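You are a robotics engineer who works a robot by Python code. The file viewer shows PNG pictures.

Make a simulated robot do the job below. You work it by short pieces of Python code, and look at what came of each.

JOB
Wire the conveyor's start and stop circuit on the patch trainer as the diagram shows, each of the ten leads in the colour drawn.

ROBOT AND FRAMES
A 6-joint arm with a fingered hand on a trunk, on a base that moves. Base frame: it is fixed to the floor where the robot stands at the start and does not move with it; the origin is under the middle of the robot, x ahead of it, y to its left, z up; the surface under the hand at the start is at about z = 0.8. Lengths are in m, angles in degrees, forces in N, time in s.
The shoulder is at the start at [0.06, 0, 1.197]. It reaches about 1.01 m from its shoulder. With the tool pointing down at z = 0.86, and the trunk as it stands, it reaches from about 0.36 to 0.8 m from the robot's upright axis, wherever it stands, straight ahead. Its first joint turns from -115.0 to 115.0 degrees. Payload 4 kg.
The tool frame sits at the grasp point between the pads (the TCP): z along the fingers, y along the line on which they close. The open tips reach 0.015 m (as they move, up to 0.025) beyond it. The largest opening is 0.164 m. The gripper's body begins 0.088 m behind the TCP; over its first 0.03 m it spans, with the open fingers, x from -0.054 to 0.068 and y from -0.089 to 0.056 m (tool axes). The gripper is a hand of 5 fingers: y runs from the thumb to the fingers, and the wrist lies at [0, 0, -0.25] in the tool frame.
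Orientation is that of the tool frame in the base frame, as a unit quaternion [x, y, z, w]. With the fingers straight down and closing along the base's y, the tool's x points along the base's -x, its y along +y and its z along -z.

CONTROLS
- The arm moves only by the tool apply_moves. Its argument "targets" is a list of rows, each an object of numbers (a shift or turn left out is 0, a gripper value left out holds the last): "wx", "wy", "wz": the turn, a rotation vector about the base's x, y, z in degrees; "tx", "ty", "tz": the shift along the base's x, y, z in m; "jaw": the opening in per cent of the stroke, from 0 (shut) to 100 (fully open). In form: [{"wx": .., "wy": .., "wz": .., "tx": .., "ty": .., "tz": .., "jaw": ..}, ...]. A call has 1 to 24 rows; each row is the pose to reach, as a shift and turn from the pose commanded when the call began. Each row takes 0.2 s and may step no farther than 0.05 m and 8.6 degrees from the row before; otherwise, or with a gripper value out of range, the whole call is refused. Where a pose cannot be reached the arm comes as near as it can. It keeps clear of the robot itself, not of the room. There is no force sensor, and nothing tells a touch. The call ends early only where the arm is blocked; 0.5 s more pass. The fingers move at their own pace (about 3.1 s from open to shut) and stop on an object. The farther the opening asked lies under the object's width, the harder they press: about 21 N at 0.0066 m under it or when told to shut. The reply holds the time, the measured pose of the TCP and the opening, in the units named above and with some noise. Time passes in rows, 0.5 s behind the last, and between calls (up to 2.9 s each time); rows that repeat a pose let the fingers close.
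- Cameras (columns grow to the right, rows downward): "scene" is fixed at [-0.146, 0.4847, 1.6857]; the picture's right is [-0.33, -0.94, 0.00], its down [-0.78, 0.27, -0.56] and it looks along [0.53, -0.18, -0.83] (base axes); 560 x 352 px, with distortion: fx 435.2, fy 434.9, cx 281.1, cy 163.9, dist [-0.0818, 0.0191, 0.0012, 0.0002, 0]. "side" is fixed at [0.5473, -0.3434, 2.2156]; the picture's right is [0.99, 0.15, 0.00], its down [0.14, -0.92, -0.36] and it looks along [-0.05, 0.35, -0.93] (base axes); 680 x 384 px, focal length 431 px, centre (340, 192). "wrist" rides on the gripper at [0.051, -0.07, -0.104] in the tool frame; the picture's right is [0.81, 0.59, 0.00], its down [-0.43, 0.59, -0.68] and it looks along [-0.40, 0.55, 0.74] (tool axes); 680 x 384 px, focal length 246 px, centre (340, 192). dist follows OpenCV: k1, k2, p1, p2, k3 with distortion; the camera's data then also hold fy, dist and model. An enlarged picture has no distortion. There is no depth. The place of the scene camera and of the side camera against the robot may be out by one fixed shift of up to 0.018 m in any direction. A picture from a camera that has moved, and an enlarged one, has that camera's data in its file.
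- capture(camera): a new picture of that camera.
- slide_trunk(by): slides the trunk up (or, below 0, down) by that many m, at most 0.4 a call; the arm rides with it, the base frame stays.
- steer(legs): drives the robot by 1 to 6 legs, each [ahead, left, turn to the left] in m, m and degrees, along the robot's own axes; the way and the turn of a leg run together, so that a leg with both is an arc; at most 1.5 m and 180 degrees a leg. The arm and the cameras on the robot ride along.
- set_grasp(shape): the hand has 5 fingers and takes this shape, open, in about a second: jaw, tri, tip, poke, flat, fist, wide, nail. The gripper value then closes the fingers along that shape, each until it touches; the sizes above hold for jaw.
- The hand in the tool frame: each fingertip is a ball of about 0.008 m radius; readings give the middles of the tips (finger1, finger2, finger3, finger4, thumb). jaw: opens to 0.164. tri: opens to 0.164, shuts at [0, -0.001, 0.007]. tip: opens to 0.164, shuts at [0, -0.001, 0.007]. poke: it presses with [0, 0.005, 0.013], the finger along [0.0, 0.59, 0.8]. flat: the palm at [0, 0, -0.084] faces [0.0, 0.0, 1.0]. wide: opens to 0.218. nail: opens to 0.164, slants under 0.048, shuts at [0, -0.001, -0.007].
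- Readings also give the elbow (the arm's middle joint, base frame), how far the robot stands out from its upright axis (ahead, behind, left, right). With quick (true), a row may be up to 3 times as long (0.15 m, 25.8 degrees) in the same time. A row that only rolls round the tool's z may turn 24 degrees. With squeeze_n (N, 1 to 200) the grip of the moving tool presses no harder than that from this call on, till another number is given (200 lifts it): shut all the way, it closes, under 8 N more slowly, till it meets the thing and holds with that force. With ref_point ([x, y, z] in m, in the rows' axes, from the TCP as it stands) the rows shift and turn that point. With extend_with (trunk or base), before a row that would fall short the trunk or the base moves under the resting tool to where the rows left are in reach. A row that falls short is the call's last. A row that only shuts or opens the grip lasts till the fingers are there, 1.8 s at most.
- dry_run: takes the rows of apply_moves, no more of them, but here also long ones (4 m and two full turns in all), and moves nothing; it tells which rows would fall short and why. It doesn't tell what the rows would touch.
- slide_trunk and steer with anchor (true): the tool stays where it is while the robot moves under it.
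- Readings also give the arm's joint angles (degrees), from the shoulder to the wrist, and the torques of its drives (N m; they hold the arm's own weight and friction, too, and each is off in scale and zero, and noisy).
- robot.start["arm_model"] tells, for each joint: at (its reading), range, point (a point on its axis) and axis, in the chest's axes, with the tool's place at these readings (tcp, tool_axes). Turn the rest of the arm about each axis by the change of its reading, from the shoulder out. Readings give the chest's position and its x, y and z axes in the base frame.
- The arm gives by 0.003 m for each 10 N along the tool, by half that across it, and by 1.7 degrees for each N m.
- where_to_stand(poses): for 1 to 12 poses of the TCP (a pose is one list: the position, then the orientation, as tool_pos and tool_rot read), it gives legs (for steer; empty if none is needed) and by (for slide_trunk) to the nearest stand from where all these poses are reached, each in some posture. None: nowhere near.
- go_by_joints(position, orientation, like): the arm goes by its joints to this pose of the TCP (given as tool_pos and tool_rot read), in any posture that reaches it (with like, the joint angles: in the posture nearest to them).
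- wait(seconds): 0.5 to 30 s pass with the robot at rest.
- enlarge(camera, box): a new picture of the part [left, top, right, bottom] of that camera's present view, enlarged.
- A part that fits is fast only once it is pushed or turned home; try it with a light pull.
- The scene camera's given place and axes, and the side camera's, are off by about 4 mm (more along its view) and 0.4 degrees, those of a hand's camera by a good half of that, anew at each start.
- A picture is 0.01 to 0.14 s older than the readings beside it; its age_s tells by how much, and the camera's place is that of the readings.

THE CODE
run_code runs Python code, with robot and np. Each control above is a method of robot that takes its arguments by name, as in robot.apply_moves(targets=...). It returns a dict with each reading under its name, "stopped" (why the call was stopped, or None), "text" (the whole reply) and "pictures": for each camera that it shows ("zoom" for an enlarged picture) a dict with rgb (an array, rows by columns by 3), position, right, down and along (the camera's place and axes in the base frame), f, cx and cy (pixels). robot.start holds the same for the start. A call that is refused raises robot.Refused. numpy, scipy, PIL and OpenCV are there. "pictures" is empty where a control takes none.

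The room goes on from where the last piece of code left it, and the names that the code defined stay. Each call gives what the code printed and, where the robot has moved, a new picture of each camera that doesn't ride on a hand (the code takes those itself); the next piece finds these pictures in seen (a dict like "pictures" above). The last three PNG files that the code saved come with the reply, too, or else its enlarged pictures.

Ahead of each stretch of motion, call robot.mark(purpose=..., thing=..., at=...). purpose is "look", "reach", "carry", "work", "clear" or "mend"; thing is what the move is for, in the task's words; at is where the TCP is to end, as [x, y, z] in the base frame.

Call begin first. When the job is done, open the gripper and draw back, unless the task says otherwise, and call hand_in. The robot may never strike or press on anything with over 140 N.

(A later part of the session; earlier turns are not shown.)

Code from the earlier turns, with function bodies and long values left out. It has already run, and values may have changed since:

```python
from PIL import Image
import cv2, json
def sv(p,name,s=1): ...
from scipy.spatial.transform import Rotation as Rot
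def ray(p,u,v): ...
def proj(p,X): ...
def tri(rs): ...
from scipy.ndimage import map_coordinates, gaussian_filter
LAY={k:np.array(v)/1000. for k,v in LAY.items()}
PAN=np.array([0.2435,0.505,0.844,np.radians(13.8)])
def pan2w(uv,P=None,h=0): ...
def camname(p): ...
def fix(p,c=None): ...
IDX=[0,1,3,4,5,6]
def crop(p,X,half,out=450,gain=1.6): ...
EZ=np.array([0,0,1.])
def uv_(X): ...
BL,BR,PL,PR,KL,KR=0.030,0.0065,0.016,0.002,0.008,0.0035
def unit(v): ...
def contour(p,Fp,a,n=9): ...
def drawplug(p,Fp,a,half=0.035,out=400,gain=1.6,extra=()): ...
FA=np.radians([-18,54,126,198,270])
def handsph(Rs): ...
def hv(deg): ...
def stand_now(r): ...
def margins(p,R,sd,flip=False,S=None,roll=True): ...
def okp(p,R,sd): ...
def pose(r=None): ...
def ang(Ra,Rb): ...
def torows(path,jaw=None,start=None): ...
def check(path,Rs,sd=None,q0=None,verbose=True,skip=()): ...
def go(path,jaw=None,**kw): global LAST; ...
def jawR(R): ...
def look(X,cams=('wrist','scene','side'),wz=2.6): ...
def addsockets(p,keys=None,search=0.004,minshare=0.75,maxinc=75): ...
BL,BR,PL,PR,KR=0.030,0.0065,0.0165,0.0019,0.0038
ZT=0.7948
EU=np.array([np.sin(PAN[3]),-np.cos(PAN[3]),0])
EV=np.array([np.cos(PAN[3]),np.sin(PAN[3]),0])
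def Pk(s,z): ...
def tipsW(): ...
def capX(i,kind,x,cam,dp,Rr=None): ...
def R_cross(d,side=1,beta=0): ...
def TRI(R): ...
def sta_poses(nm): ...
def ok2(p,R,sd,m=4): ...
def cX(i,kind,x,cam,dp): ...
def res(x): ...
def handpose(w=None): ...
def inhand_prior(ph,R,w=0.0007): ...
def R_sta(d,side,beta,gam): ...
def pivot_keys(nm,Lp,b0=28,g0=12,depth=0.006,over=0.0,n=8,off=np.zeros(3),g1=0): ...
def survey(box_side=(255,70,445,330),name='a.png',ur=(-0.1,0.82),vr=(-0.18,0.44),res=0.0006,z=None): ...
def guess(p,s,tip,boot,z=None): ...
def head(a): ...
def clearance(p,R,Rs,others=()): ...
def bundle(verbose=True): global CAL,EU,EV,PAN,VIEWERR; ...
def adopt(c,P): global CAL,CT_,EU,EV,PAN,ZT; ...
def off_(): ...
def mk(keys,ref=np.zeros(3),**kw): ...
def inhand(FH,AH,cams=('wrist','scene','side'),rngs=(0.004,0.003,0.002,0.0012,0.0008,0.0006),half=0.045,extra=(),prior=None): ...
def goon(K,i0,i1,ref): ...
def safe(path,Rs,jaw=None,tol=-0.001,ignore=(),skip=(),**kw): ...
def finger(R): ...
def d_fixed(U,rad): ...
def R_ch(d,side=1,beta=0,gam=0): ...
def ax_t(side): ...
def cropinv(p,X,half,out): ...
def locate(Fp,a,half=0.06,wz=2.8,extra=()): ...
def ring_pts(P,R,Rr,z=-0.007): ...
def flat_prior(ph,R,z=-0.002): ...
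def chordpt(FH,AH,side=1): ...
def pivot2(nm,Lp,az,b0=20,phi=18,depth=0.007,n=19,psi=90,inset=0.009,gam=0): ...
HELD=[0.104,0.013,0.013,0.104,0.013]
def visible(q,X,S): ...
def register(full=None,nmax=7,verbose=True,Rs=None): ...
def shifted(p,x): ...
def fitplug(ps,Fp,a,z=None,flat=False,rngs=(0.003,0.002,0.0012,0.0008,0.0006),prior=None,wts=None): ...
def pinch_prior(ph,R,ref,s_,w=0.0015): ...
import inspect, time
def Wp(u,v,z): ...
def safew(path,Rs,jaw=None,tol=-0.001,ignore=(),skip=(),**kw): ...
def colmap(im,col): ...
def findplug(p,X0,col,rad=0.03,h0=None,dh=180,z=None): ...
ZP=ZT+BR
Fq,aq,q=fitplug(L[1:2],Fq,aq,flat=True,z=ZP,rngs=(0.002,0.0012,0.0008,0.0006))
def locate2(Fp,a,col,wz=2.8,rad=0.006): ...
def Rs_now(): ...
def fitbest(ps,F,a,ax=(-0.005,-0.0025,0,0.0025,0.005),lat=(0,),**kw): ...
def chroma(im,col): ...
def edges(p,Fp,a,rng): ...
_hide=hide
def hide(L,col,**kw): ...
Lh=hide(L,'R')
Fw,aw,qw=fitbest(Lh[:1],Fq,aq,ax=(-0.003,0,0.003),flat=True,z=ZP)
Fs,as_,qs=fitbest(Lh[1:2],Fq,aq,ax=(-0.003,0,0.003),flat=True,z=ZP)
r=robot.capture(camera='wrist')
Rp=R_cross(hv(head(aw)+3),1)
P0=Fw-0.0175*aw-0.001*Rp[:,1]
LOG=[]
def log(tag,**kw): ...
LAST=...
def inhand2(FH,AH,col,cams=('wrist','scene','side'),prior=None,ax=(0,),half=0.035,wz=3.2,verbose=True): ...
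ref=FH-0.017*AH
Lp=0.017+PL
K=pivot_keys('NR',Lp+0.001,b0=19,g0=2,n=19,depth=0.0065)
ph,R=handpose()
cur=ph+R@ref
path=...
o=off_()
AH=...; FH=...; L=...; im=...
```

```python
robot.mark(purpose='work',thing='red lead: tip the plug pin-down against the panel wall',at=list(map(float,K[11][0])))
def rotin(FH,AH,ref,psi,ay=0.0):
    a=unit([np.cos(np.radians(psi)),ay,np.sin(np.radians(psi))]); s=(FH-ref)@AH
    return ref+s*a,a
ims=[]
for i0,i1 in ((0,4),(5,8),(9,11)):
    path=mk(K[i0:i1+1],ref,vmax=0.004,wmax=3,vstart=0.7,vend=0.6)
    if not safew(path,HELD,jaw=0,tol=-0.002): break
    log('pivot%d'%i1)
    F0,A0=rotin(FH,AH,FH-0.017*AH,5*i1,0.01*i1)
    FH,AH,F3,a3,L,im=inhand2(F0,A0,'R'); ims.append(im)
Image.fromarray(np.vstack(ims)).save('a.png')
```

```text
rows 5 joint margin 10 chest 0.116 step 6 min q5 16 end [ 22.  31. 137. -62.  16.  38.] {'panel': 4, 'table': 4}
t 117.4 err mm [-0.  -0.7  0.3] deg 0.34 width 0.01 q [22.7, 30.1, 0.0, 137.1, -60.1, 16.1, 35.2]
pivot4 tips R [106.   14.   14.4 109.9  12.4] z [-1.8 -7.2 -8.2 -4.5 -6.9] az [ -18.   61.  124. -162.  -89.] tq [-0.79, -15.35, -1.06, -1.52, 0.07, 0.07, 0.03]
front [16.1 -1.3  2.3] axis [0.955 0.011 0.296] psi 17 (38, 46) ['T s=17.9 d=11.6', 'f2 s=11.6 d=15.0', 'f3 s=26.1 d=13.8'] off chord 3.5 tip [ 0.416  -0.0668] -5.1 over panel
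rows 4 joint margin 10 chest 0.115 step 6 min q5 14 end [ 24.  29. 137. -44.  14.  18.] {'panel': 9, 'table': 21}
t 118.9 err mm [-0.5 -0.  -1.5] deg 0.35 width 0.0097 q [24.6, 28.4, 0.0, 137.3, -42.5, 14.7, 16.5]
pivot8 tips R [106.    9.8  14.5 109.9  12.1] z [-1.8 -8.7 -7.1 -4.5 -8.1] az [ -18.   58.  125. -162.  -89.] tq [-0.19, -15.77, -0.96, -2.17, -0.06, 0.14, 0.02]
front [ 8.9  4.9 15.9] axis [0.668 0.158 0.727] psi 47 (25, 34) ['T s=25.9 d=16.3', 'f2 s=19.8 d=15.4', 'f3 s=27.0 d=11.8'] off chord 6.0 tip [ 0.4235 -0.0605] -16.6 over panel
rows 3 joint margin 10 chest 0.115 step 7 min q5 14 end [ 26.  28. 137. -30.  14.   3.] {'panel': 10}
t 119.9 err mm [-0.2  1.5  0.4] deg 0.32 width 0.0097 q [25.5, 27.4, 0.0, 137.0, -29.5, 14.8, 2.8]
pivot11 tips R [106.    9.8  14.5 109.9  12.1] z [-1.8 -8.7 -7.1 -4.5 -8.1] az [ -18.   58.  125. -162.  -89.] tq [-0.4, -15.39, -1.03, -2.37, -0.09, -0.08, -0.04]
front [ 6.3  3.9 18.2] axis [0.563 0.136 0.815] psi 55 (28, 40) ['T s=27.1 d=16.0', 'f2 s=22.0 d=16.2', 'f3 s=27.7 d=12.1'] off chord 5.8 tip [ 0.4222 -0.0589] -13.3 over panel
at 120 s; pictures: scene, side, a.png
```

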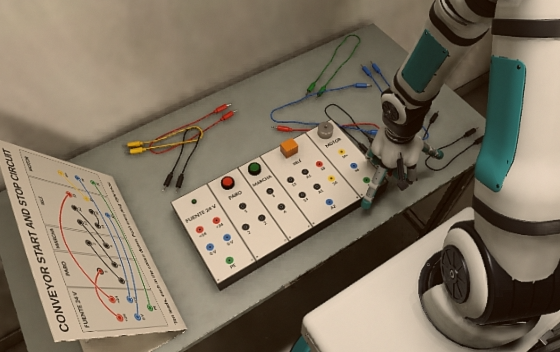

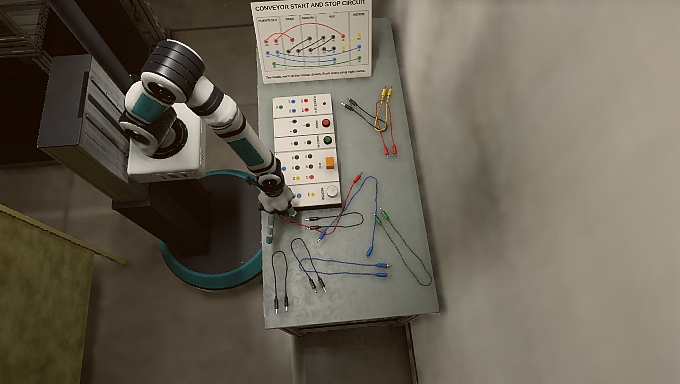

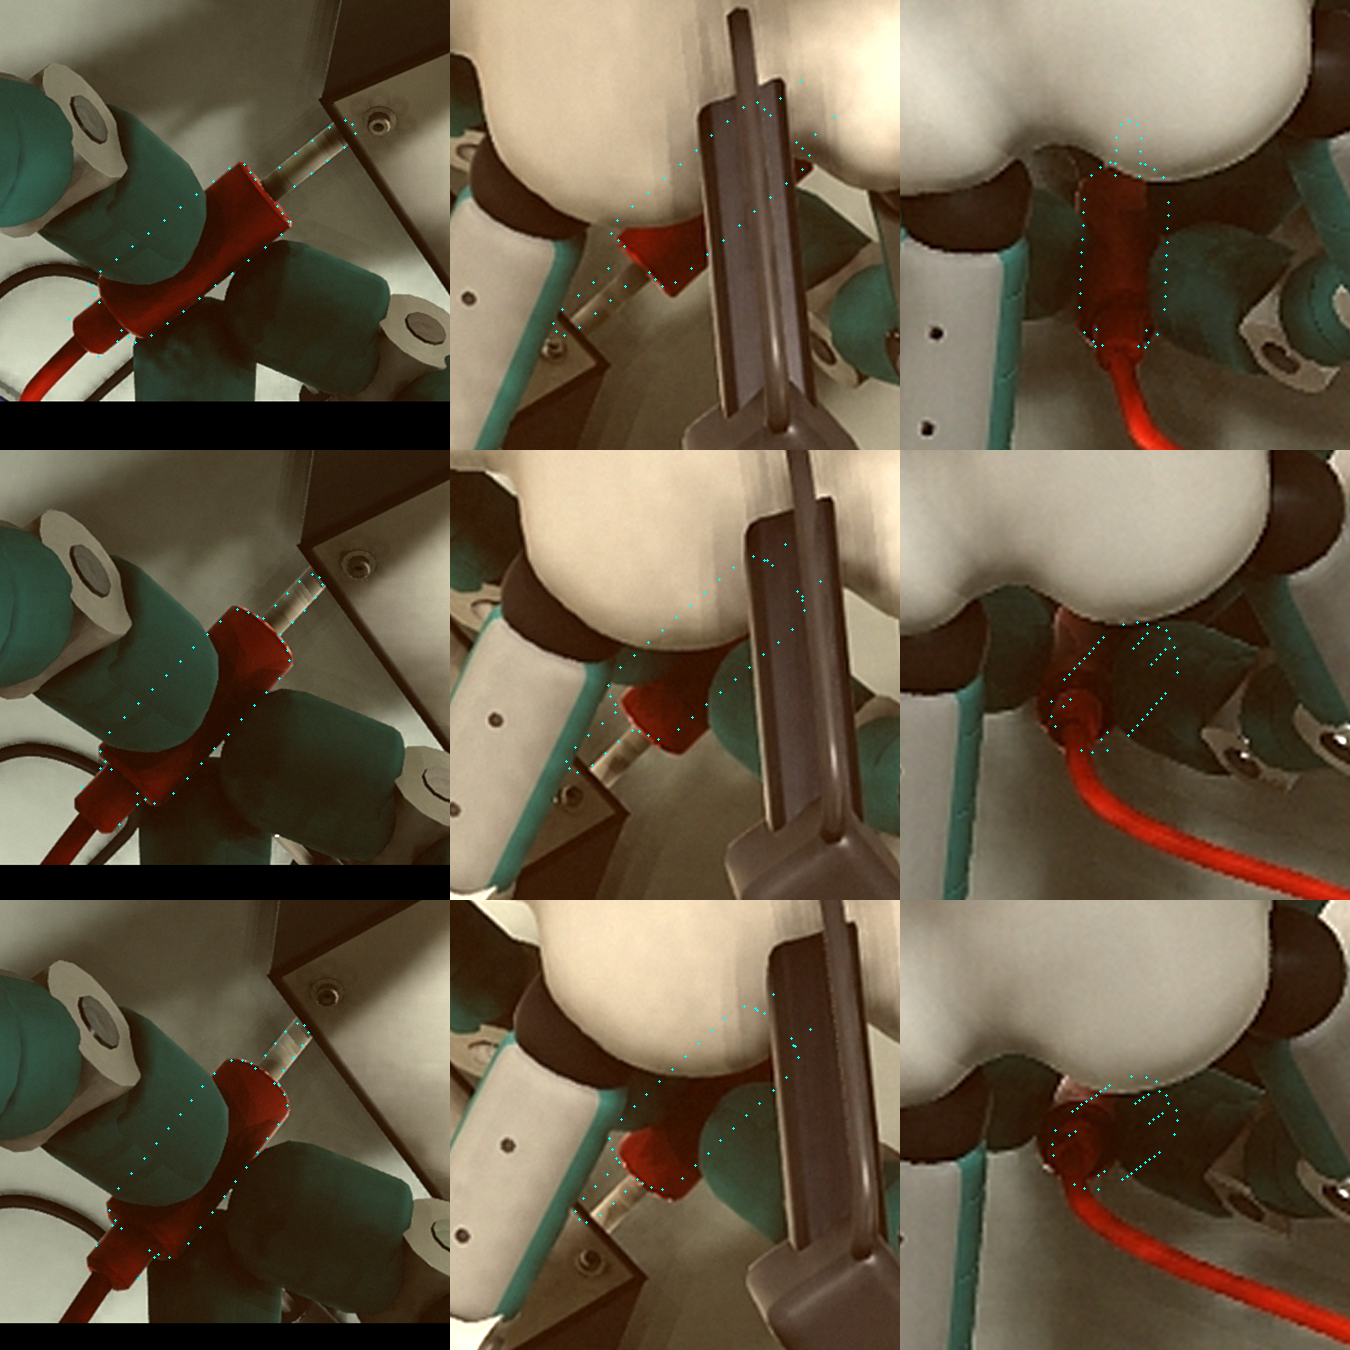

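```python
def _hide(L,ph=None,R=None,grow=0.0005):
    if ph is None: ph,R=handpose()
    S=handsph(Rs_now()); S=np.vstack([S,[[0.025,-0.035,-0.14,0.012],[0.046,-0.063,-0.12,0.011]],[[0.043*np.cos(a),0.043*np.sin(a),-0.108,0.021] for a in FA]]); C=S[:,:3]@R.T+ph; rad=S[:,3]+grow; out=[]
    ft=np.array(LAST['fingertips'])
    for i in (1,2,4):
        e=unit([ft[i,0],ft[i,1],0]); C[9*i]=ph+R@(ft[i]+0.004*e+[0,0,-0.001]); rad[9*i]=0.0102
    for p in L:
        q=fix(p); c=q['position']; own=camname(p)=='wrist'; Cc,rr=(C[:45],rad[:45]) if own else (C,rad)
        def h(P,c=c,Cc=Cc,rr=rr):
            d=P-c; D=np.linalg.norm(d,axis=1); d=d/D[:,None]; t=np.clip(d@(Cc-c).T,0,D[:,None]-0.004)
            return (np.linalg.norm(Cc[None]-c-t[...,None]*d[:,None],axis=2)-rr).min(1)<0
        q=dict(q); q['hide']=h; q['cam']=camname(p); out.append(q)
    return out
def tip_prior(ph,R,w=0.0007):
    ft=np.array(LAST['fingertips'])@R.T+ph
    def f(F,a):
        d=[np.linalg.norm(np.cross(ft[i]-F,a)) for i in (4,2)]
        return np.array([(d[0]-d[1]+0.0008)/w,(d[0]+d[1]-0.0248)/0.002])
    return f
F0,A0=rotin(np.array([0.0175,-0.001,-0.003]),np.array([1.,0,0]),np.array([-0.002,0,-0.003]),55,0.1)
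FH,AH,F3,a3,L,im=inhand2(F0,A0,'R',prior=tip_prior,ax=(-0.003,0,0.003),half=0.04); Image.fromarray(im).save('a.png')
```

```text
front [ 6.8  3.  16.4] axis [0.547 0.176 0.819] psi 55 (37, 54) ['T s=26.4 d=13.4', 'f2 s=20.6 d=15.5', 'f3 s=25.9 d=13.7'] off chord 4.6 tip [ 0.4217 -0.0592] -11.6 over panel
at 120 s; pictures: a.png
```

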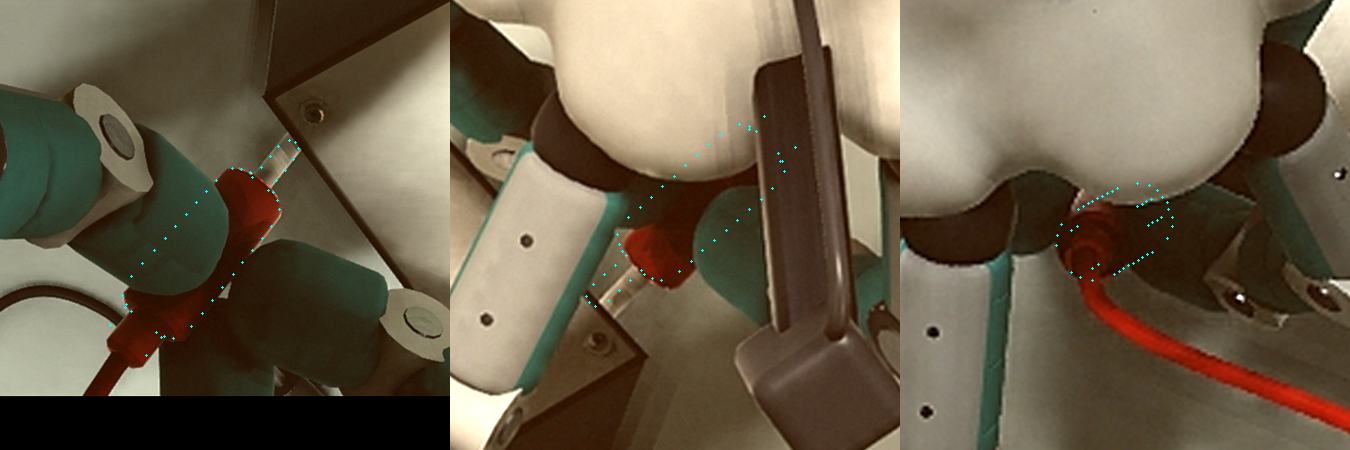

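```python
def contourV(c,F,A):
    """outline points and outward normals for many poses (n,3); tags as in contour()"""
    nrm=lambda x:x/np.linalg.norm(x,axis=-1,keepdims=True)
    v=nrm(F-0.015*A-c); e=nrm(np.cross(A,v)); w=np.cross(e,A); w=w*np.where((w*v).sum(1)<0,1,-1)[:,None]
    P=[];N=[];T=[]
    for s0,s1,r,n,tag in ((0.002,BL-0.002,BR,9,0),(-PL+0.003,-0.004,PR,4,1),(BL+0.003,BL+KL-0.001,KR,2,2)):
        for s in np.linspace(s0,s1,n):
            for g in (1,-1): P.append(F-s*A+r*g*e); N.append(g*e); T.append(tag)
    fv=np.where((A*v).sum(1)<0,-1,1)[:,None]
    for t in np.radians([-65,-45,-28,28,45,65]):
        P.append(F+BR*(np.sin(t)*e+fv*np.cos(t)*w)); N.append(A); T.append(3)
    for t in np.radians([-65,-50,50,65]):
        P.append(F-BL*A+BR*(np.sin(t)*e-fv*np.cos(t)*w)); N.append(-A); T.append(3)
    ap=nrm(A-(A*v).sum(1)[:,None]*v)
    for t in np.radians([-40,0,40]):
        nn=np.cos(t)*ap+np.sin(t)*e; P.append(F+(PL-PR)*A+PR*nn); N.append(nn); T.append(4)
    return np.stack(P,1),np.stack(N,1),np.array(T)
def scoreV(p,F,A,w):
    P,N,T=contourV(p['position'],F,A); sh=P.shape[:2]; P=P.reshape(-1,3); N=N.reshape(-1,3)
    u=proj(p,P); n=proj(p,P+N*1e-4)-u; n/=np.linalg.norm(n,axis=1)[:,None]+1e-12
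    sc=p['f']/((P.mean(0)-p['position'])@p['along']); px=max(w*sc,1.2); key=round(px,1)
    if 'cm' not in p: p['cm']=chroma(np.asarray(p['rgb']),p['col'])
    p.setdefault('pyr',{})
    if key not in p['pyr']:
        g=np.log(np.asarray(p['rgb']).astype(np.float32).sum(-1)+30)
        p['pyr'][key]=(cv2.GaussianBlur(p['cm'].astype(np.float32),(0,0),px*0.6),cv2.GaussianBlur(g,(0,0),px*0.6))
    cm,g=p['pyr'][key]
    def s1(I,o): return map_coordinates(I,[u[:,1]+n[:,1]*o,u[:,0]+n[:,0]*o],order=1,mode='nearest')
    co=np.clip(s1(cm,px),0,1); ci=np.clip(s1(cm,-px),0,1); body=np.tile((T!=1)&(T!=4),sh[0])
    vis=~p['hide'](P) if 'hide' in p else np.ones(len(P),bool)
    sb=np.where(vis,ci-co-0.15,-0.6*co)
    sp=np.where(vis,0.6*np.clip(np.abs(s1(g,px)-s1(g,-px))/0.35,0,1)-0.1-0.5*co,0)
    h,wd=cm.shape; ok=(u[:,0]>2)&(u[:,0]<wd-3)&(u[:,1]>2)&(u[:,1]<h-3)
    return (np.where(body,sb,sp)*ok).reshape(sh).sum(1)
def cem(L,F,a,sp=0.003,sa=0.15,prior=None,n=500,ws=(0.003,0.002,0.002,0.0013,0.0013,0.0008,0.0008,0.0005,0.0005,0.0004,0.0004),seed=0,s0=0.015):
    rng=np.random.default_rng(seed); b1=unit(np.cross(a,[0.3,0.1,1] if abs(a[2])<0.8 else [1,0,0])); b2=np.cross(a,b1); M=F-s0*a
    mu=np.zeros(5); C=np.diag(np.r_[np.ones(3)*sp,np.ones(2)*sa]**2); C0=np.diag(C).copy()
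    def un(x):
        A=a+x[:,3:4]*b1+x[:,4:5]*b2; A/=np.linalg.norm(A,axis=1)[:,None]; return M+x[:,:3]+s0*A,A
    for w in ws:
        x=rng.multivariate_normal(mu,C,n); x[0]=mu; Fs,As=un(x)
        per=[scoreV(p,Fs,As,w) for p in L]; s=sum(per)-0.15*(x**2/C0).sum(1)
        if prior: s=s-prior(Fs,As)
        e=x[np.argsort(-s)[:n//10]]; mu=e.mean(0); C=1.5*np.cov(e.T)+np.diag(np.r_[np.ones(3)*w/10,np.ones(2)*w*4]**2)
    Fs,As=un(mu[None]); return Fs[0],As[0],[round(float(scoreV(p,Fs,As,ws[-1])[0]),1) for p in L]
def tip_priorV(ph,R):
    ft=np.array(LAST['fingertips'])@R.T+ph
    def f(F,A):
        d=[np.linalg.norm(np.cross(ft[i]-F,A),axis=1) for i in (4,2)]
        return 0.5*((d[0]-d[1]+0.0008)/0.002)**2+0.5*((d[0]+d[1]-0.0252)/0.002)**2
    return f
def report(F3,a3,ph,R,q=''):
    fh,ah=R.T@(F3-ph),R.T@a3; ft=np.array(LAST['fingertips']); inf=[]
    for i,n in ((4,'T'),(1,'f2'),(2,'f3')):
        d=ft[i]-fh; s=-d@ah; inf.append('%s s=%.1f d=%.1f'%(n,s*1000,np.linalg.norm(d+s*ah)*1000))
    ch=unit(ft[2]-ft[4]); nn=unit(np.cross(ch,ah)); nn=nn if nn[2]-nn[0]>0 else -nn
    print('front',np.round(fh*1000,1),'axis',np.round(ah,3),'psi %.0f'%np.degrees(np.arcsin(ah[2])),q,inf,'off chord %.1f'%(1000*nn@(fh-ft[4])),'| tip',np.round(uv_(F3+PL*a3)[:2],4),'%.1f over panel'%(((F3+PL*a3)[2]-PAN[2])*1000),'tilt %.1f'%np.degrees(np.arccos(-a3[2])))
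    return fh,ah
t=time.time(); ph,R=handpose()
F0,A0=rotin(np.array([0.0175,-0.001,-0.003]),np.array([1.,0,0]),np.array([-0.002,0,-0.003]),55,0.0)
for sd in range(3):
    F3,a3,q=cem(L,ph+R@F0,R@A0,prior=tip_priorV(ph,R),seed=sd); FH,AH=report(F3,a3,ph,R,q)
print(time.time()-t)
Image.fromarray(np.hstack([drawplug(x,F3,a3,0.04,450,2.0) for x in L])).save('a.png')
```

```text
front [ 7.1  2.8 16.5] axis [0.565 0.151 0.811] psi 54 [8.5, 0.9, -0.3] ['T s=26.1 d=14.0', 'f2 s=20.7 d=15.5', 'f3 s=26.4 d=13.2'] off chord 4.8 | tip [ 0.4212 -0.0598] -11.6 over panel tilt 28.2
front [ 7.1  2.8 16.5] axis [0.565 0.15  0.812] psi 54 [8.5, 0.9, -0.3] ['T s=26.1 d=14.0', 'f2 s=20.7 d=15.5', 'f3 s=26.4 d=13.2'] off chord 4.8 | tip [ 0.4212 -0.0598] -11.6 over panel tilt 28.2
front [ 7.1  2.8 16.5] axis [0.565 0.151 0.811] psi 54 [8.4, 1.0, -0.3] ['T s=26.1 d=13.9', 'f2 s=20.7 d=15.5', 'f3 s=26.4 d=13.2'] off chord 4.8 | tip [ 0.4211 -0.0598] -11.6 over panel tilt 28.2
16.77904438972473
at 120 s; pictures: a.png
```

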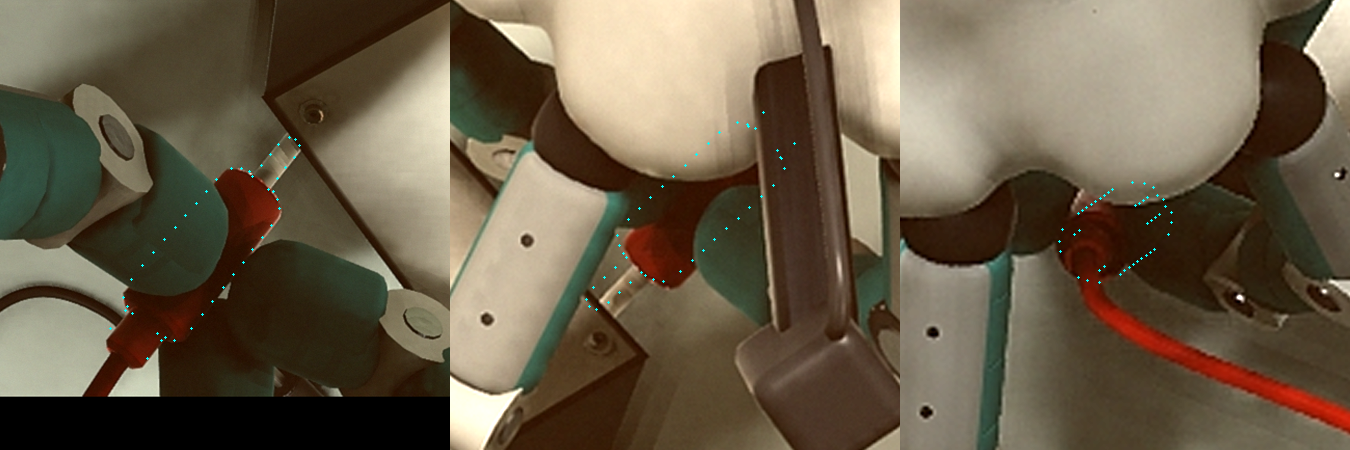

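```python
Ms=[crop(x,F3-0.008*a3,0.04,450)[1] for x in L]
def px(i,x,y): return np.linalg.solve(Ms[i][:,:2],np.array([x,y])-Ms[i][:,2])
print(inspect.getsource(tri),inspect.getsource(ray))
fr=tri([ray(L[0],*px(0,268,187)),ray(L[1],*px(1,196,261))]); bt=tri([ray(L[0],*px(0,122,354)),ray(L[2],*px(2,183,262))])
print(fr,bt)
fr_,bt_=fr[0],bt[0]; print(np.linalg.norm(fr_-bt_)); report(fr_,unit(fr_-bt_),ph,R)
print([scoreV(p,fr_[None],unit(fr_-bt_)[None],0.001) for p in L])
ims=[]
for x in L:
    im,M=crop(x,F3-0.008*a3,0.03,600,2.2); cm=cv2.warpAffine(x['cm'].astype(np.float32),M,(600,600)); ims.append(np.vstack([im,np.repeat(np.clip(cm*255,0,255).astype(np.uint8)[...,None],3,2)]))
Image.fromarray(np.hstack(ims)).save('a.png')
```

```text
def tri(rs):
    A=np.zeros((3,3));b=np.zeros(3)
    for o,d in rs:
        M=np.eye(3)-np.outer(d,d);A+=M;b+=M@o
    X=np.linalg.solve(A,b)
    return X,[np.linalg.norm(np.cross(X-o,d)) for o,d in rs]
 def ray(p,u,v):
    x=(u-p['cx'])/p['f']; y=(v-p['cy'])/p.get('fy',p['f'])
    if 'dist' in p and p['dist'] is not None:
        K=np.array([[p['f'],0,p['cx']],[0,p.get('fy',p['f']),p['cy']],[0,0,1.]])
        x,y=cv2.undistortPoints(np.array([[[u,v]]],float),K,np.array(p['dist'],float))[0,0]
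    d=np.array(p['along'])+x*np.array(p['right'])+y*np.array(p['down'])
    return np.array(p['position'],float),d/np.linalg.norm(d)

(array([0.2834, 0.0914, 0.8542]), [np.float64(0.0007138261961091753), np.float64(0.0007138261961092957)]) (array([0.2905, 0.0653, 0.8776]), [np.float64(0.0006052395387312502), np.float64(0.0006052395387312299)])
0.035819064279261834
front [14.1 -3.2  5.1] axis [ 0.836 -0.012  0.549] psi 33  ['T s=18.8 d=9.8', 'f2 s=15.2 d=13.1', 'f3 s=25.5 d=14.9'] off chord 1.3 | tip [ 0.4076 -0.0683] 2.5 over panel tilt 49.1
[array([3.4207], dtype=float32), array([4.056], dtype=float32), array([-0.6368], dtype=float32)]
at 120 s; pictures: a.png
```

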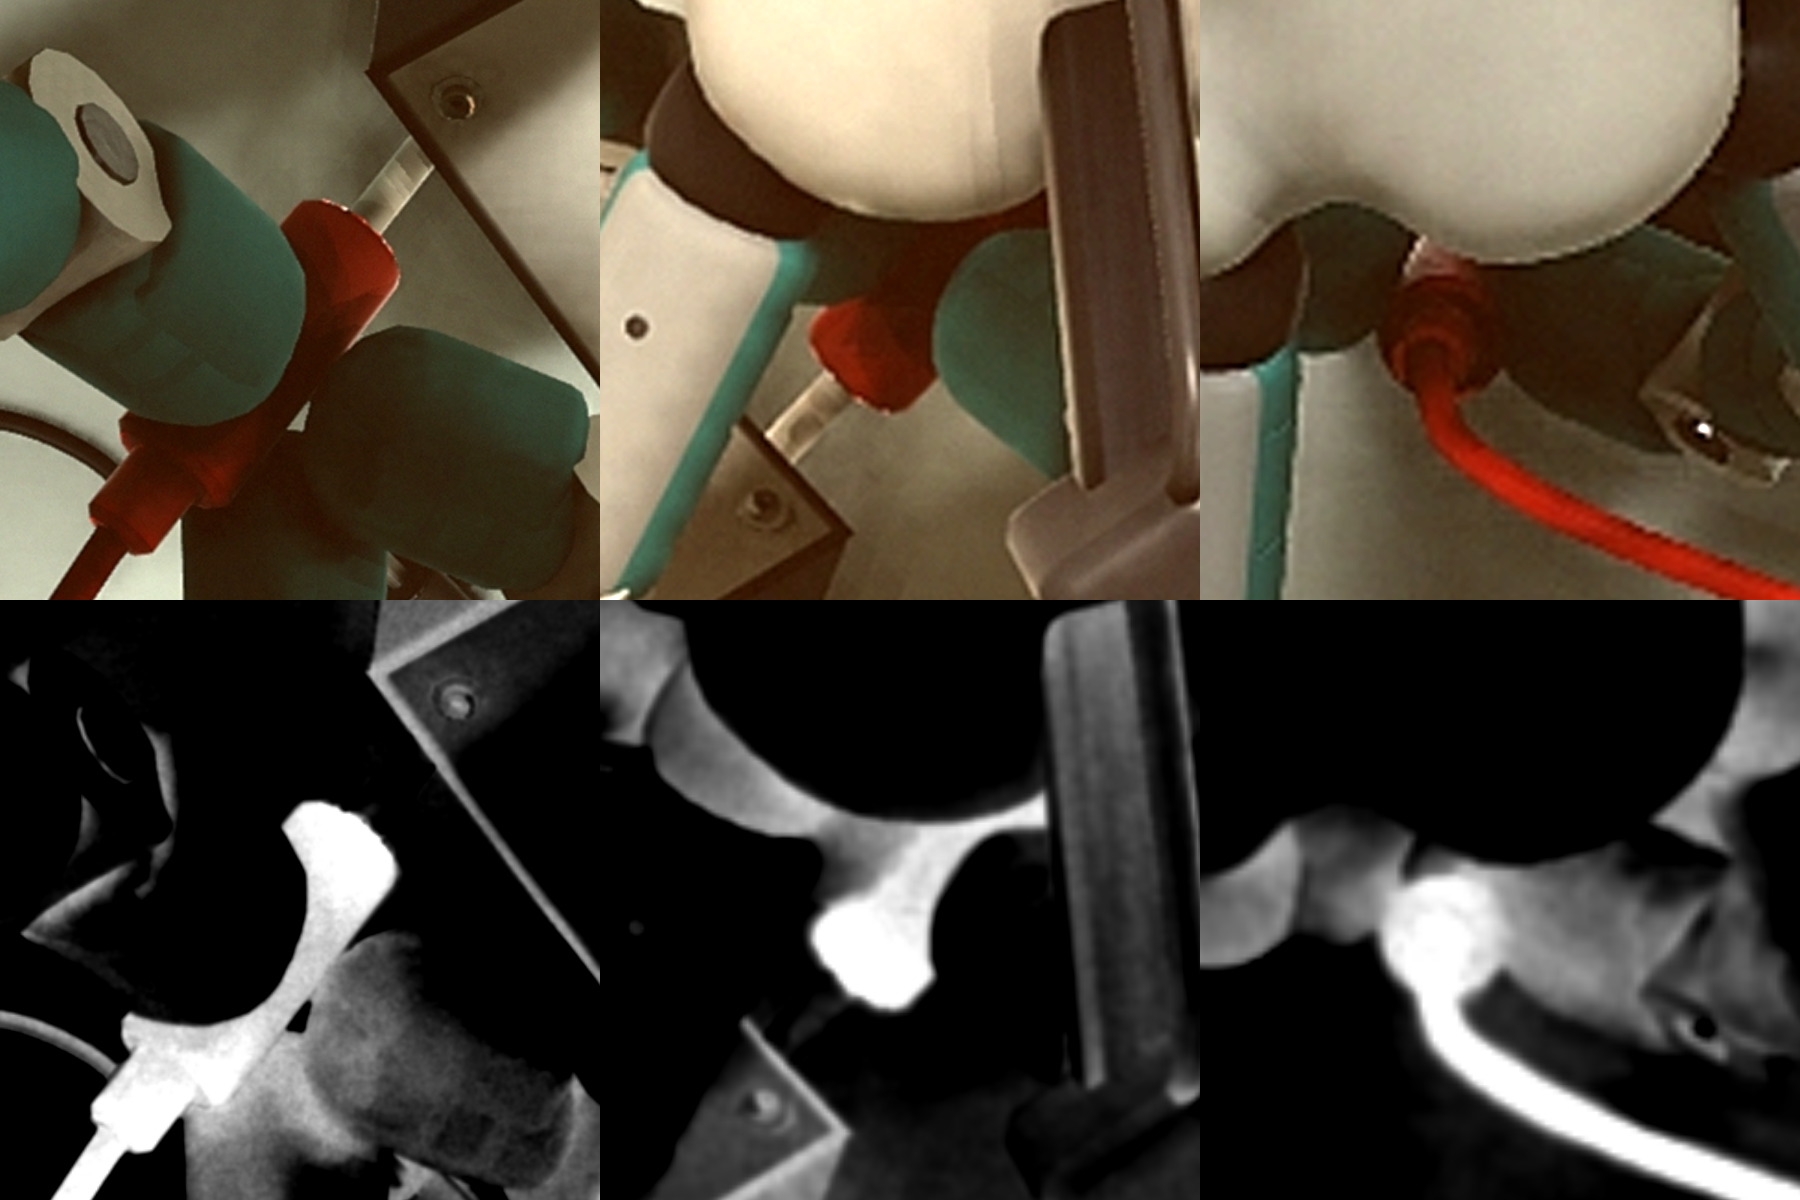

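```python
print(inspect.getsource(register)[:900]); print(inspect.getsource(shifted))
x,obs=register()
sv(robot.capture(camera='wrist')['pictures']['wrist'],'b.png',1.6)
Lr=[dict(shifted(L[0],x),hide=L[0]['hide'],col='R')]+L[1:]
F3,a3,q=cem(Lr,F3,a3,prior=tip_priorV(ph+x[:3],R)); report(F3,a3,ph+x[:3],R,q)
F4,a4,q=fitplug(Lr,F3,a3,rngs=(0.001,0.0008,0.0006)); report(F4,a4,ph+x[:3],R,q)
Image.fromarray(np.hstack([drawplug(x_,F4,a4,0.03,550,2.2) for x_ in Lr])).save('a.png')
```

```text
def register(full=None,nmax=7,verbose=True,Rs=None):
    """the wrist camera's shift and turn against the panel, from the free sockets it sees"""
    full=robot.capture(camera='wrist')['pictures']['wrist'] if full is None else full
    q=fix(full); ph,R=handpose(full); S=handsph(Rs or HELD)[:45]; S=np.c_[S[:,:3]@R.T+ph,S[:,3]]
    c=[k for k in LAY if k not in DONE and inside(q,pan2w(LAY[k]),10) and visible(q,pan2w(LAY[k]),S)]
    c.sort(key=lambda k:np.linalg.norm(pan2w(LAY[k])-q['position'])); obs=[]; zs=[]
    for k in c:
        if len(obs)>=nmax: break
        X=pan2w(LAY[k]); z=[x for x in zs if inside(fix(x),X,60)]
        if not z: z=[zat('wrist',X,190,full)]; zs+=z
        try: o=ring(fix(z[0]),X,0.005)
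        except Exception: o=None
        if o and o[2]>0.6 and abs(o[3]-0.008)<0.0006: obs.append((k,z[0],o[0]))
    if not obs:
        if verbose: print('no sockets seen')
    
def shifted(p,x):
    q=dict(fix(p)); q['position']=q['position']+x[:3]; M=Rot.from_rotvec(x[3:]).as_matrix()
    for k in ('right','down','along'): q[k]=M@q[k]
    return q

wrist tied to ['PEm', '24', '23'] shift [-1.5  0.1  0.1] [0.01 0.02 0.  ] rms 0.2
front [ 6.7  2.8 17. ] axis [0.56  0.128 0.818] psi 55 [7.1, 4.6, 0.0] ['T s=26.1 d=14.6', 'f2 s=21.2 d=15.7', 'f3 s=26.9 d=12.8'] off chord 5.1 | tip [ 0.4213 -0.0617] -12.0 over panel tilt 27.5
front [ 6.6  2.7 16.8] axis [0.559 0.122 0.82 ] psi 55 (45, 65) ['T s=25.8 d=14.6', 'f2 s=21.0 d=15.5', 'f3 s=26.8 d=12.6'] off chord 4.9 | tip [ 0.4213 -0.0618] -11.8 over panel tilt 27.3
at 120 s; pictures: b.png, a.png
```

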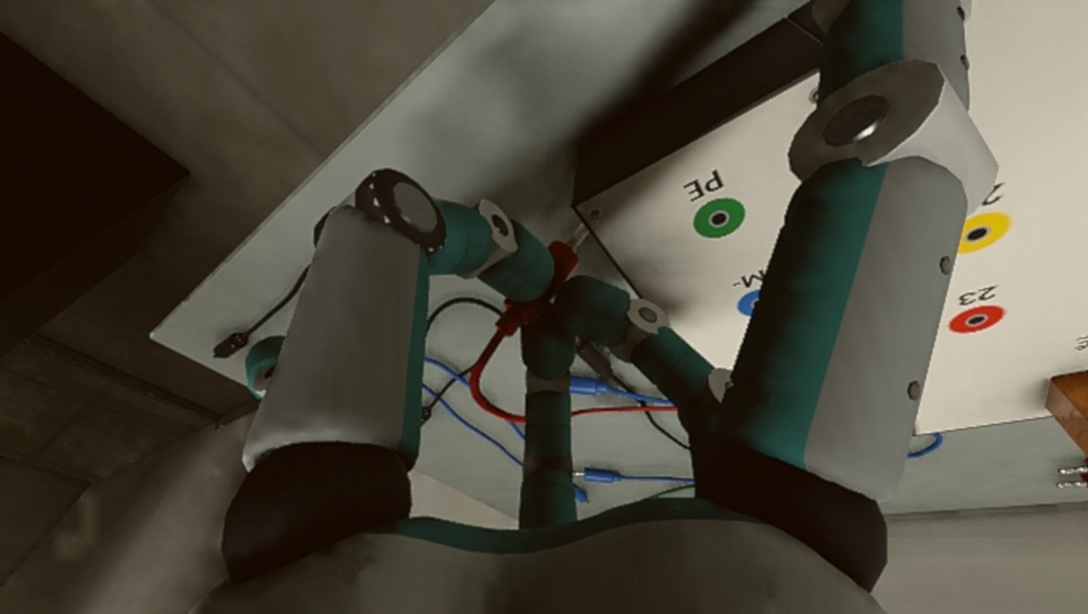

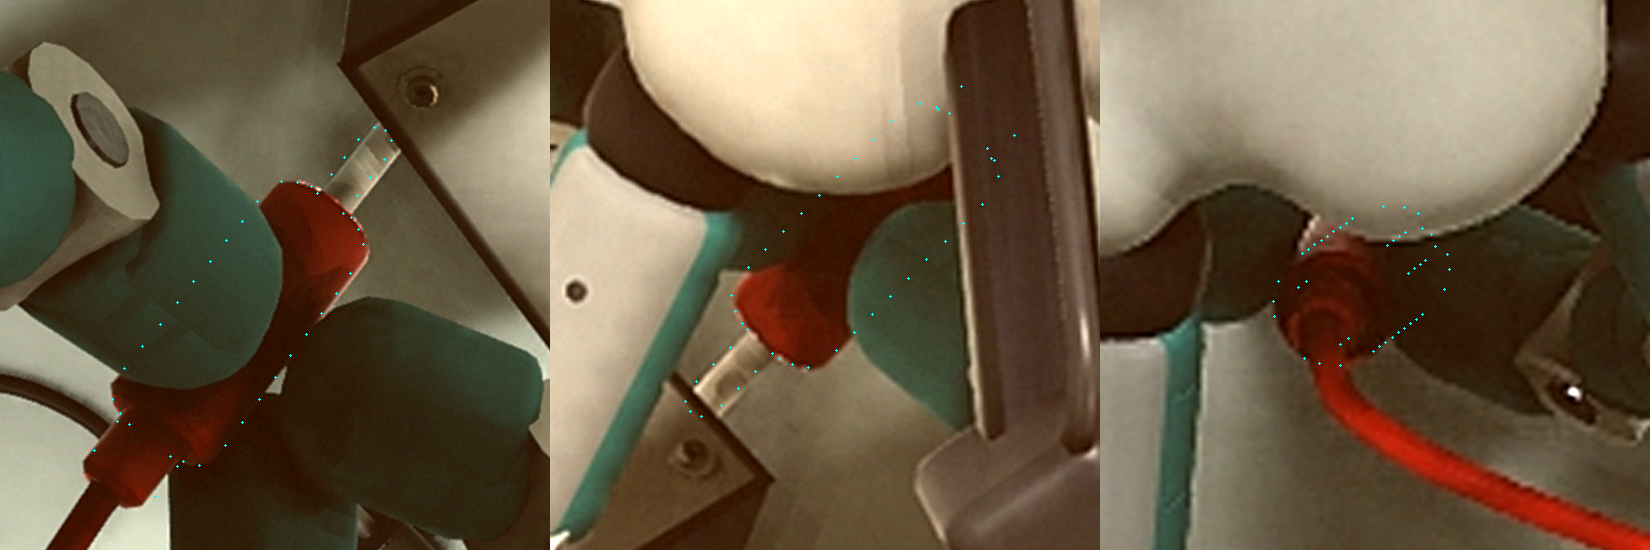

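```python
def rect(p,F,a,s0=-0.02,s1=0.046,hw=0.011,rs=0.00005,gain=2.2):
    q=fix(p); e=unit(np.cross(a,F-0.015*a-q['position'])); s=np.arange(s0,s1,rs); t=np.arange(-hw,hw,rs)
    X=F-s[None,:,None]*a+t[:,None,None]*e; uv=proj(q,X)
    im=cv2.remap(np.asarray(p['rgb']),uv[...,0].astype(np.float32),uv[...,1].astype(np.float32),cv2.INTER_CUBIC)
    im=np.clip(255*(im/255.*gain)**0.8,0,255).astype(np.uint8)
    for sv_,r in ((0,BR),(BL,BR),(BL+KL,KR),(-PL,PR)):
        for g in (1,-1): cv2.drawMarker(im,(int((sv_-s0)/rs),int((hw+g*r)/rs)),(0,255,255),cv2.MARKER_CROSS,14,1)
    for k in range(int(s0*1000),int(s1*1000)): cv2.line(im,(int((k/1000-s0)/rs),0),(int((k/1000-s0)/rs),12 if k%5==0 else 5),(255,255,0),1)
    return im
# rear face from wrist+side, tip on the wall
Ms=[crop(x_,F4-0.008*a4,0.03,550)[1] for x_ in Lr]
rear,e1=tri([ray(Lr[0],*px(0,160,425)),ray(Lr[2],*px(2,228,305))])
o_,d_=ray(Lr[0],*px(0,385,142)); tt=(0.4172-uv_(o_)[0])/(d_@EU); tp=o_+tt*d_
a5=unit(tp-rear); F5=rear+BL*a5; print(e1,np.linalg.norm(tp-rear)); report(F5,a5,ph+x[:3],R)
Image.fromarray(np.vstack([rect(Lh[0],Fw,aw),rect(Lr[0],F5,a5)])).save('a.png')
```

```text
[np.float64(6.180302191879575e-05), np.float64(6.180302191886872e-05)] 0.0396972548453855
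front [11.4 -0.7 12.3] axis [0.723 0.021 0.69 ] psi 44  ['T s=22.4 d=13.0', 'f2 s=18.8 d=14.4', 'f3 s=27.3 d=13.2'] off chord 3.9 | tip [ 0.4129 -0.0668] -6.1 over panel tilt 38.7
at 120 s; pictures: a.png
```

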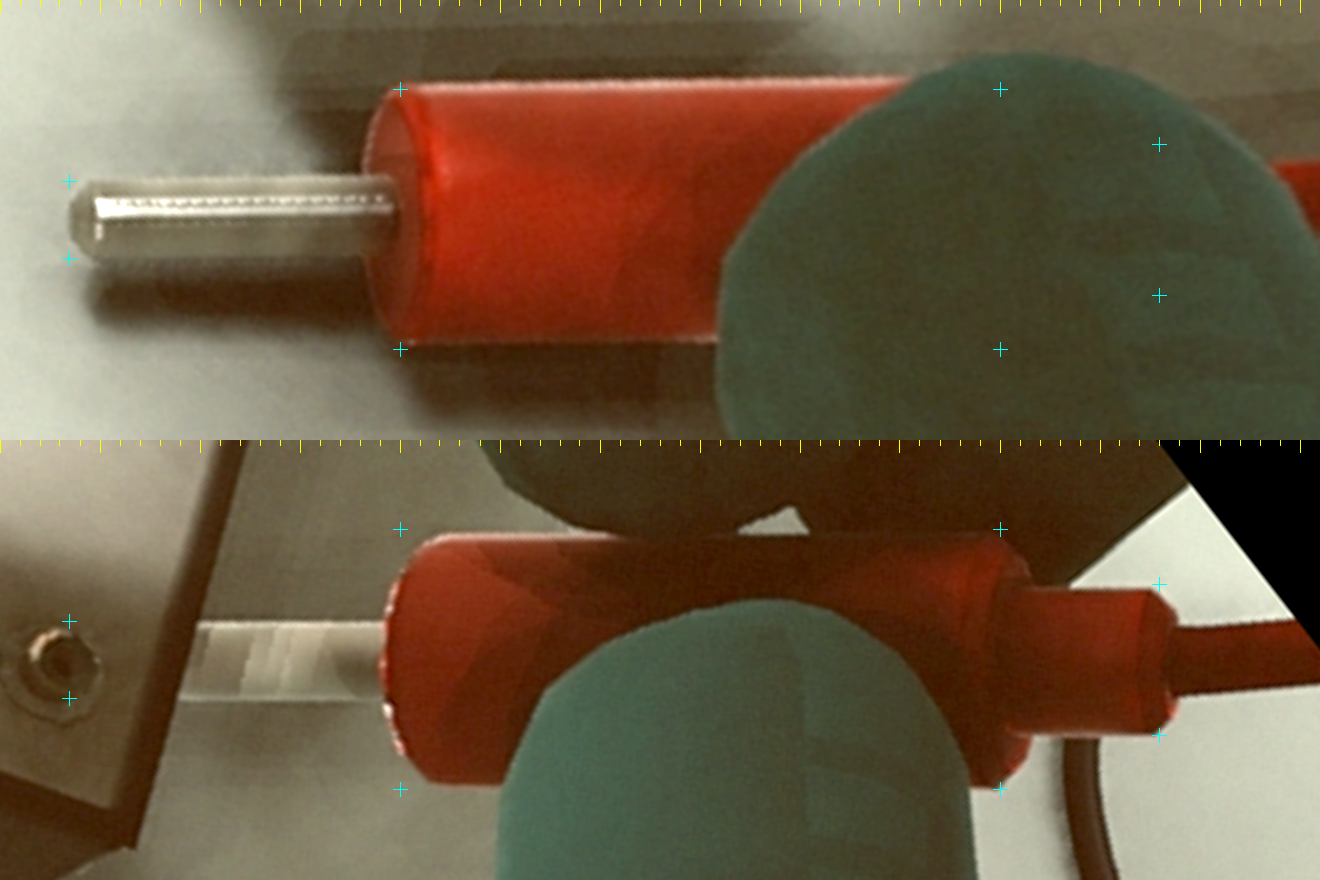

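```python
path=mk(K[12:14],ref,vmax=0.004,wmax=3,vstart=0.7,vend=0.6)
safew(path,HELD,jaw=0,tol=-0.002); log('pivot13')
FH,AH=rotin(np.array([0.0105,0,0.0125]),unit([0.70,0.03,0.71]),np.array([-0.007,0,-0.006]),55,0.04)
ph,R=handpose(); F3=ph+R@FH; a3=R@AH
L=hide(look(F3,wz=3.2),'R'); Image.fromarray(np.hstack([drawplug(x_,F3,a3,0.03,500,2.2) for x_ in L])).save('a.png')
# plan the leaned pose over the green socket of the motor (a passive place to stand the plug)
def R_up(AH,lean):
    """tool frame that makes the held axis AH vertical, the wrist leaning toward that heading"""
    w=-np.array([0,0,1.]); w=unit(w-(w@AH)*AH); d=hv(lean)
    return np.stack([-EZ,d,np.cross(-EZ,d)],1)@np.stack([AH,w,np.cross(AH,w)],1).T
for lean in (170,180,190,200,210,220,230):
    Ri=R_up(AH,lean); tipH=FH+PL*AH
    for h in (0.012,-0.012):
        p=pan2w(LAY['PEm'],h=h)-Ri@tipH; q,jm,cm=min([margins(p,Ri,stand_now(LAST),f) for f in (False,True)],key=lambda x:np.abs(x[0]-np.array(LAST['joint angles'])[IDX]).sum())
        print(lean,h,np.round(q),round(jm),round(cm,3),clearance(p,Ri,HELD))
```

```text
rows 3 joint margin 10 chest 0.114 step 5 min q5 14 end [ 26.  28. 137. -20.  14.  -7.] {'panel': 10}
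t 121.0 err mm [-1.3 -0.6 -0.6] deg 0.22 width 0.0095 q [26.6, 27.0, 0.0, 137.2, -20.5, 14.7, -7.0]
pivot13 tips R [106.    9.8  14.5 109.9  12.1] z [-1.8 -8.7 -7.1 -4.5 -8.1] az [ -18.   58.  125. -162.  -89.] tq [-0.68, -15.79, -1.0, -2.07, 0.01, 0.15, 0.14]
170 0.012 [ -3.  32. 135. -61.  40.  66.] 12 0.143 {'panel': (-17, 0)}
170 -0.012 [ -3.  37. 133. -64.  38.  70.] 14 0.143 {'panel': (-18, 2), 'table': (1, 0)}
180 0.012 [ -4.  31. 139. -72.  37.  68.] 8 0.13 {'panel': (-3, 1)}
180 -0.012 [ -4.  35. 138. -76.  36.  74.] 9 0.131 {'panel': (-5, 3), 'table': (1, 0)}
190 0.012 [ -4.  29. 143. -85.  35.  73.] 4 0.112 {'panel': (10, 0)}
190 -0.012 [ -4.  34. 142. -90.  35.  79.] 5 0.12 {'panel': (8, 4), 'table': (1, 0)}
200 0.012 [  -3.   28.  147. -100.   34.   77.] 0 0.095 {}
200 -0.012 [  -3.   34.  145. -106.   35.   84.] 2 0.105 {'panel': (10, 11), 'table': (1, 0)}
210 0.012 [  -1.   27.  150. -117.   34.   82.] -3 0.079 {}
210 -0.012 [ -1.  33. 149.  58. -36. -91.] -2 0.083 {'panel': (10, 11), 'table': (1, 0)}
220 0.012 [  3.  27. 154.  46. -35. -94.] -7 0.063 {}
220 -0.012 [  3.  33. 152.  42. -38. -89.] -5 0.062 {'panel': (10, 11), 'table': (1, 0)}
230 0.012 [  8.  26. 156.  30. -37. -92.] -9 0.045 {}
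230 -0.012 [  8.  33. 154.  27. -41. -89.] -7 0.045 {'panel': (10, 11), 'table': (1, 0)}
at 121 s; pictures: scene, side, a.png
```

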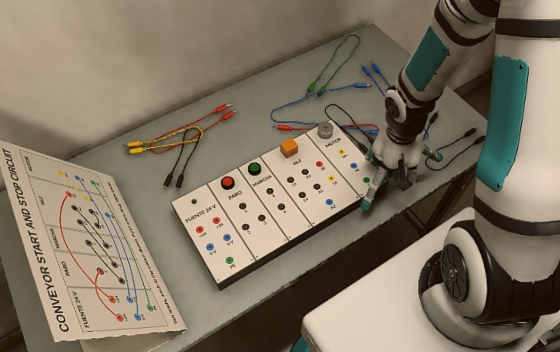

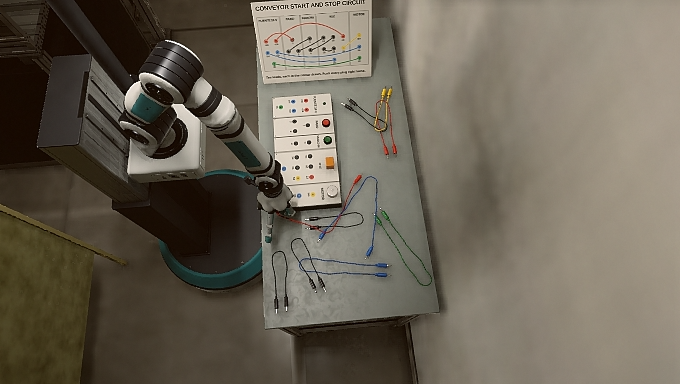

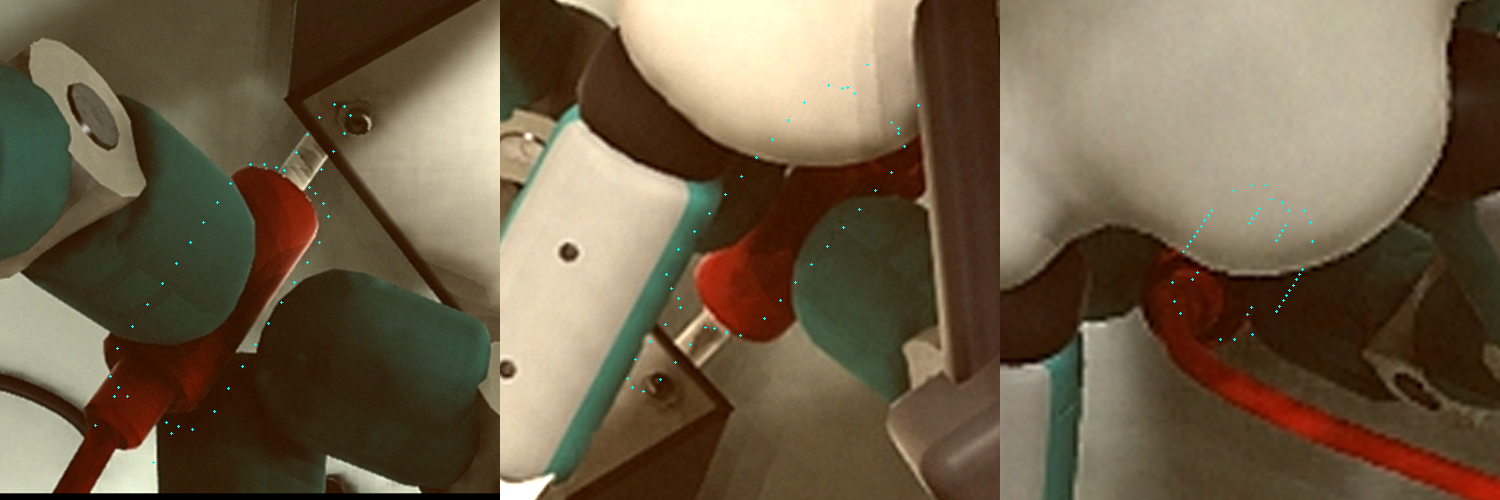

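```python
x,obs=register(); Lr=[dict(shifted(L[0],x),hide=L[0]['hide'],col='R')]+L[1:]
F3,a3,q=cem(Lr,F3,a3,prior=tip_priorV(ph+x[:3],R)); f1_,a1_=report(F3,a3,ph+x[:3],R,q)
AH=unit(AH+a1_); FH=(FH+f1_)/2; tipH=FH+PL*AH; print(FH,AH)
Ri=R_up(AH,191); ph,R=handpose(); T=ph+R@tipH; S_=pan2w(LAY['PEm'])
Rm=Rot.from_matrix(R)*Rot.from_rotvec(0.35*(Rot.from_matrix(R).inv()*Rot.from_matrix(Ri)).as_rotvec())
robot.mark(purpose='carry',thing='red lead: stand its plug in a free socket to grip it from above',at=list(map(float,S_+0.008*EZ-Ri@tipH)))
path=mk([(T+0.003*EU+0.006*EZ,R),(T+0.002*EU+0.022*EZ,Rm.as_matrix()),(S_+0.016*EZ+0.008*EU-0.004*EV,Ri),(S_+0.010*EZ,Ri)],tipH,vmax=0.012,wmax=6)
if safew(path,HELD,jaw=0):
    log('hover'); x,obs=register(); ph,R=handpose(); F3=ph+x[:3]+R@FH; a3=R@AH
    L=hide(look(F3,wz=3.2),'R'); Lr=[dict(shifted(L[0],x),hide=L[0]['hide'],col='R')]+L[1:]
    Image.fromarray(np.hstack([drawplug(x_,F3,a3,0.035,600,2.0,extra=[S_]) for x_ in Lr])).save('a.png')
```

```text
wrist tied to ['PEm', '23'] shift [-2.1 -1.4 -0. ] [ 0.01 -0.01 -0.04] rms 0.1
front [ 5.   1.8 16.3] axis [0.475 0.166 0.864] psi 60 [6.3, 2.6, -2.0] ['T s=25.7 d=12.4', 'f2 s=20.4 d=15.8', 'f3 s=24.8 d=14.4'] off chord 4.1 | tip [ 0.4187 -0.065 ] -11.4 over panel tilt 24.9
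[0.0063 0.0014 0.0155] [0.5257 0.1036 0.8444]
rows 11 joint margin 2 chest 0.101 step 17 min q5 15 end [ -2.  28. 143. -86.  32.  63.] {'panel': 14, 'table': 29}
t 123.8 err mm [0.7 0.9 0.5] deg 0.10 width 0.0088 q [-1.6, 27.0, 0.0, 143.9, -85.1, 32.0, 61.7]
hover tips R [106.    9.8  14.5 109.9  12.3] z [-1.8 -8.7 -7.1 -4.5 -7. ] az [ -18.   58.  125. -162.  -89.] tq [0.28, -14.81, -0.72, -1.09, -0.02, 0.57, 0.0]
wrist tied to ['PEm', '14', '13'] shift [ 0.3 -0.  -0.8] [ 0.02 -0.02  0.02] rms 0.2
at 124 s; pictures: scene, side, a.png
```

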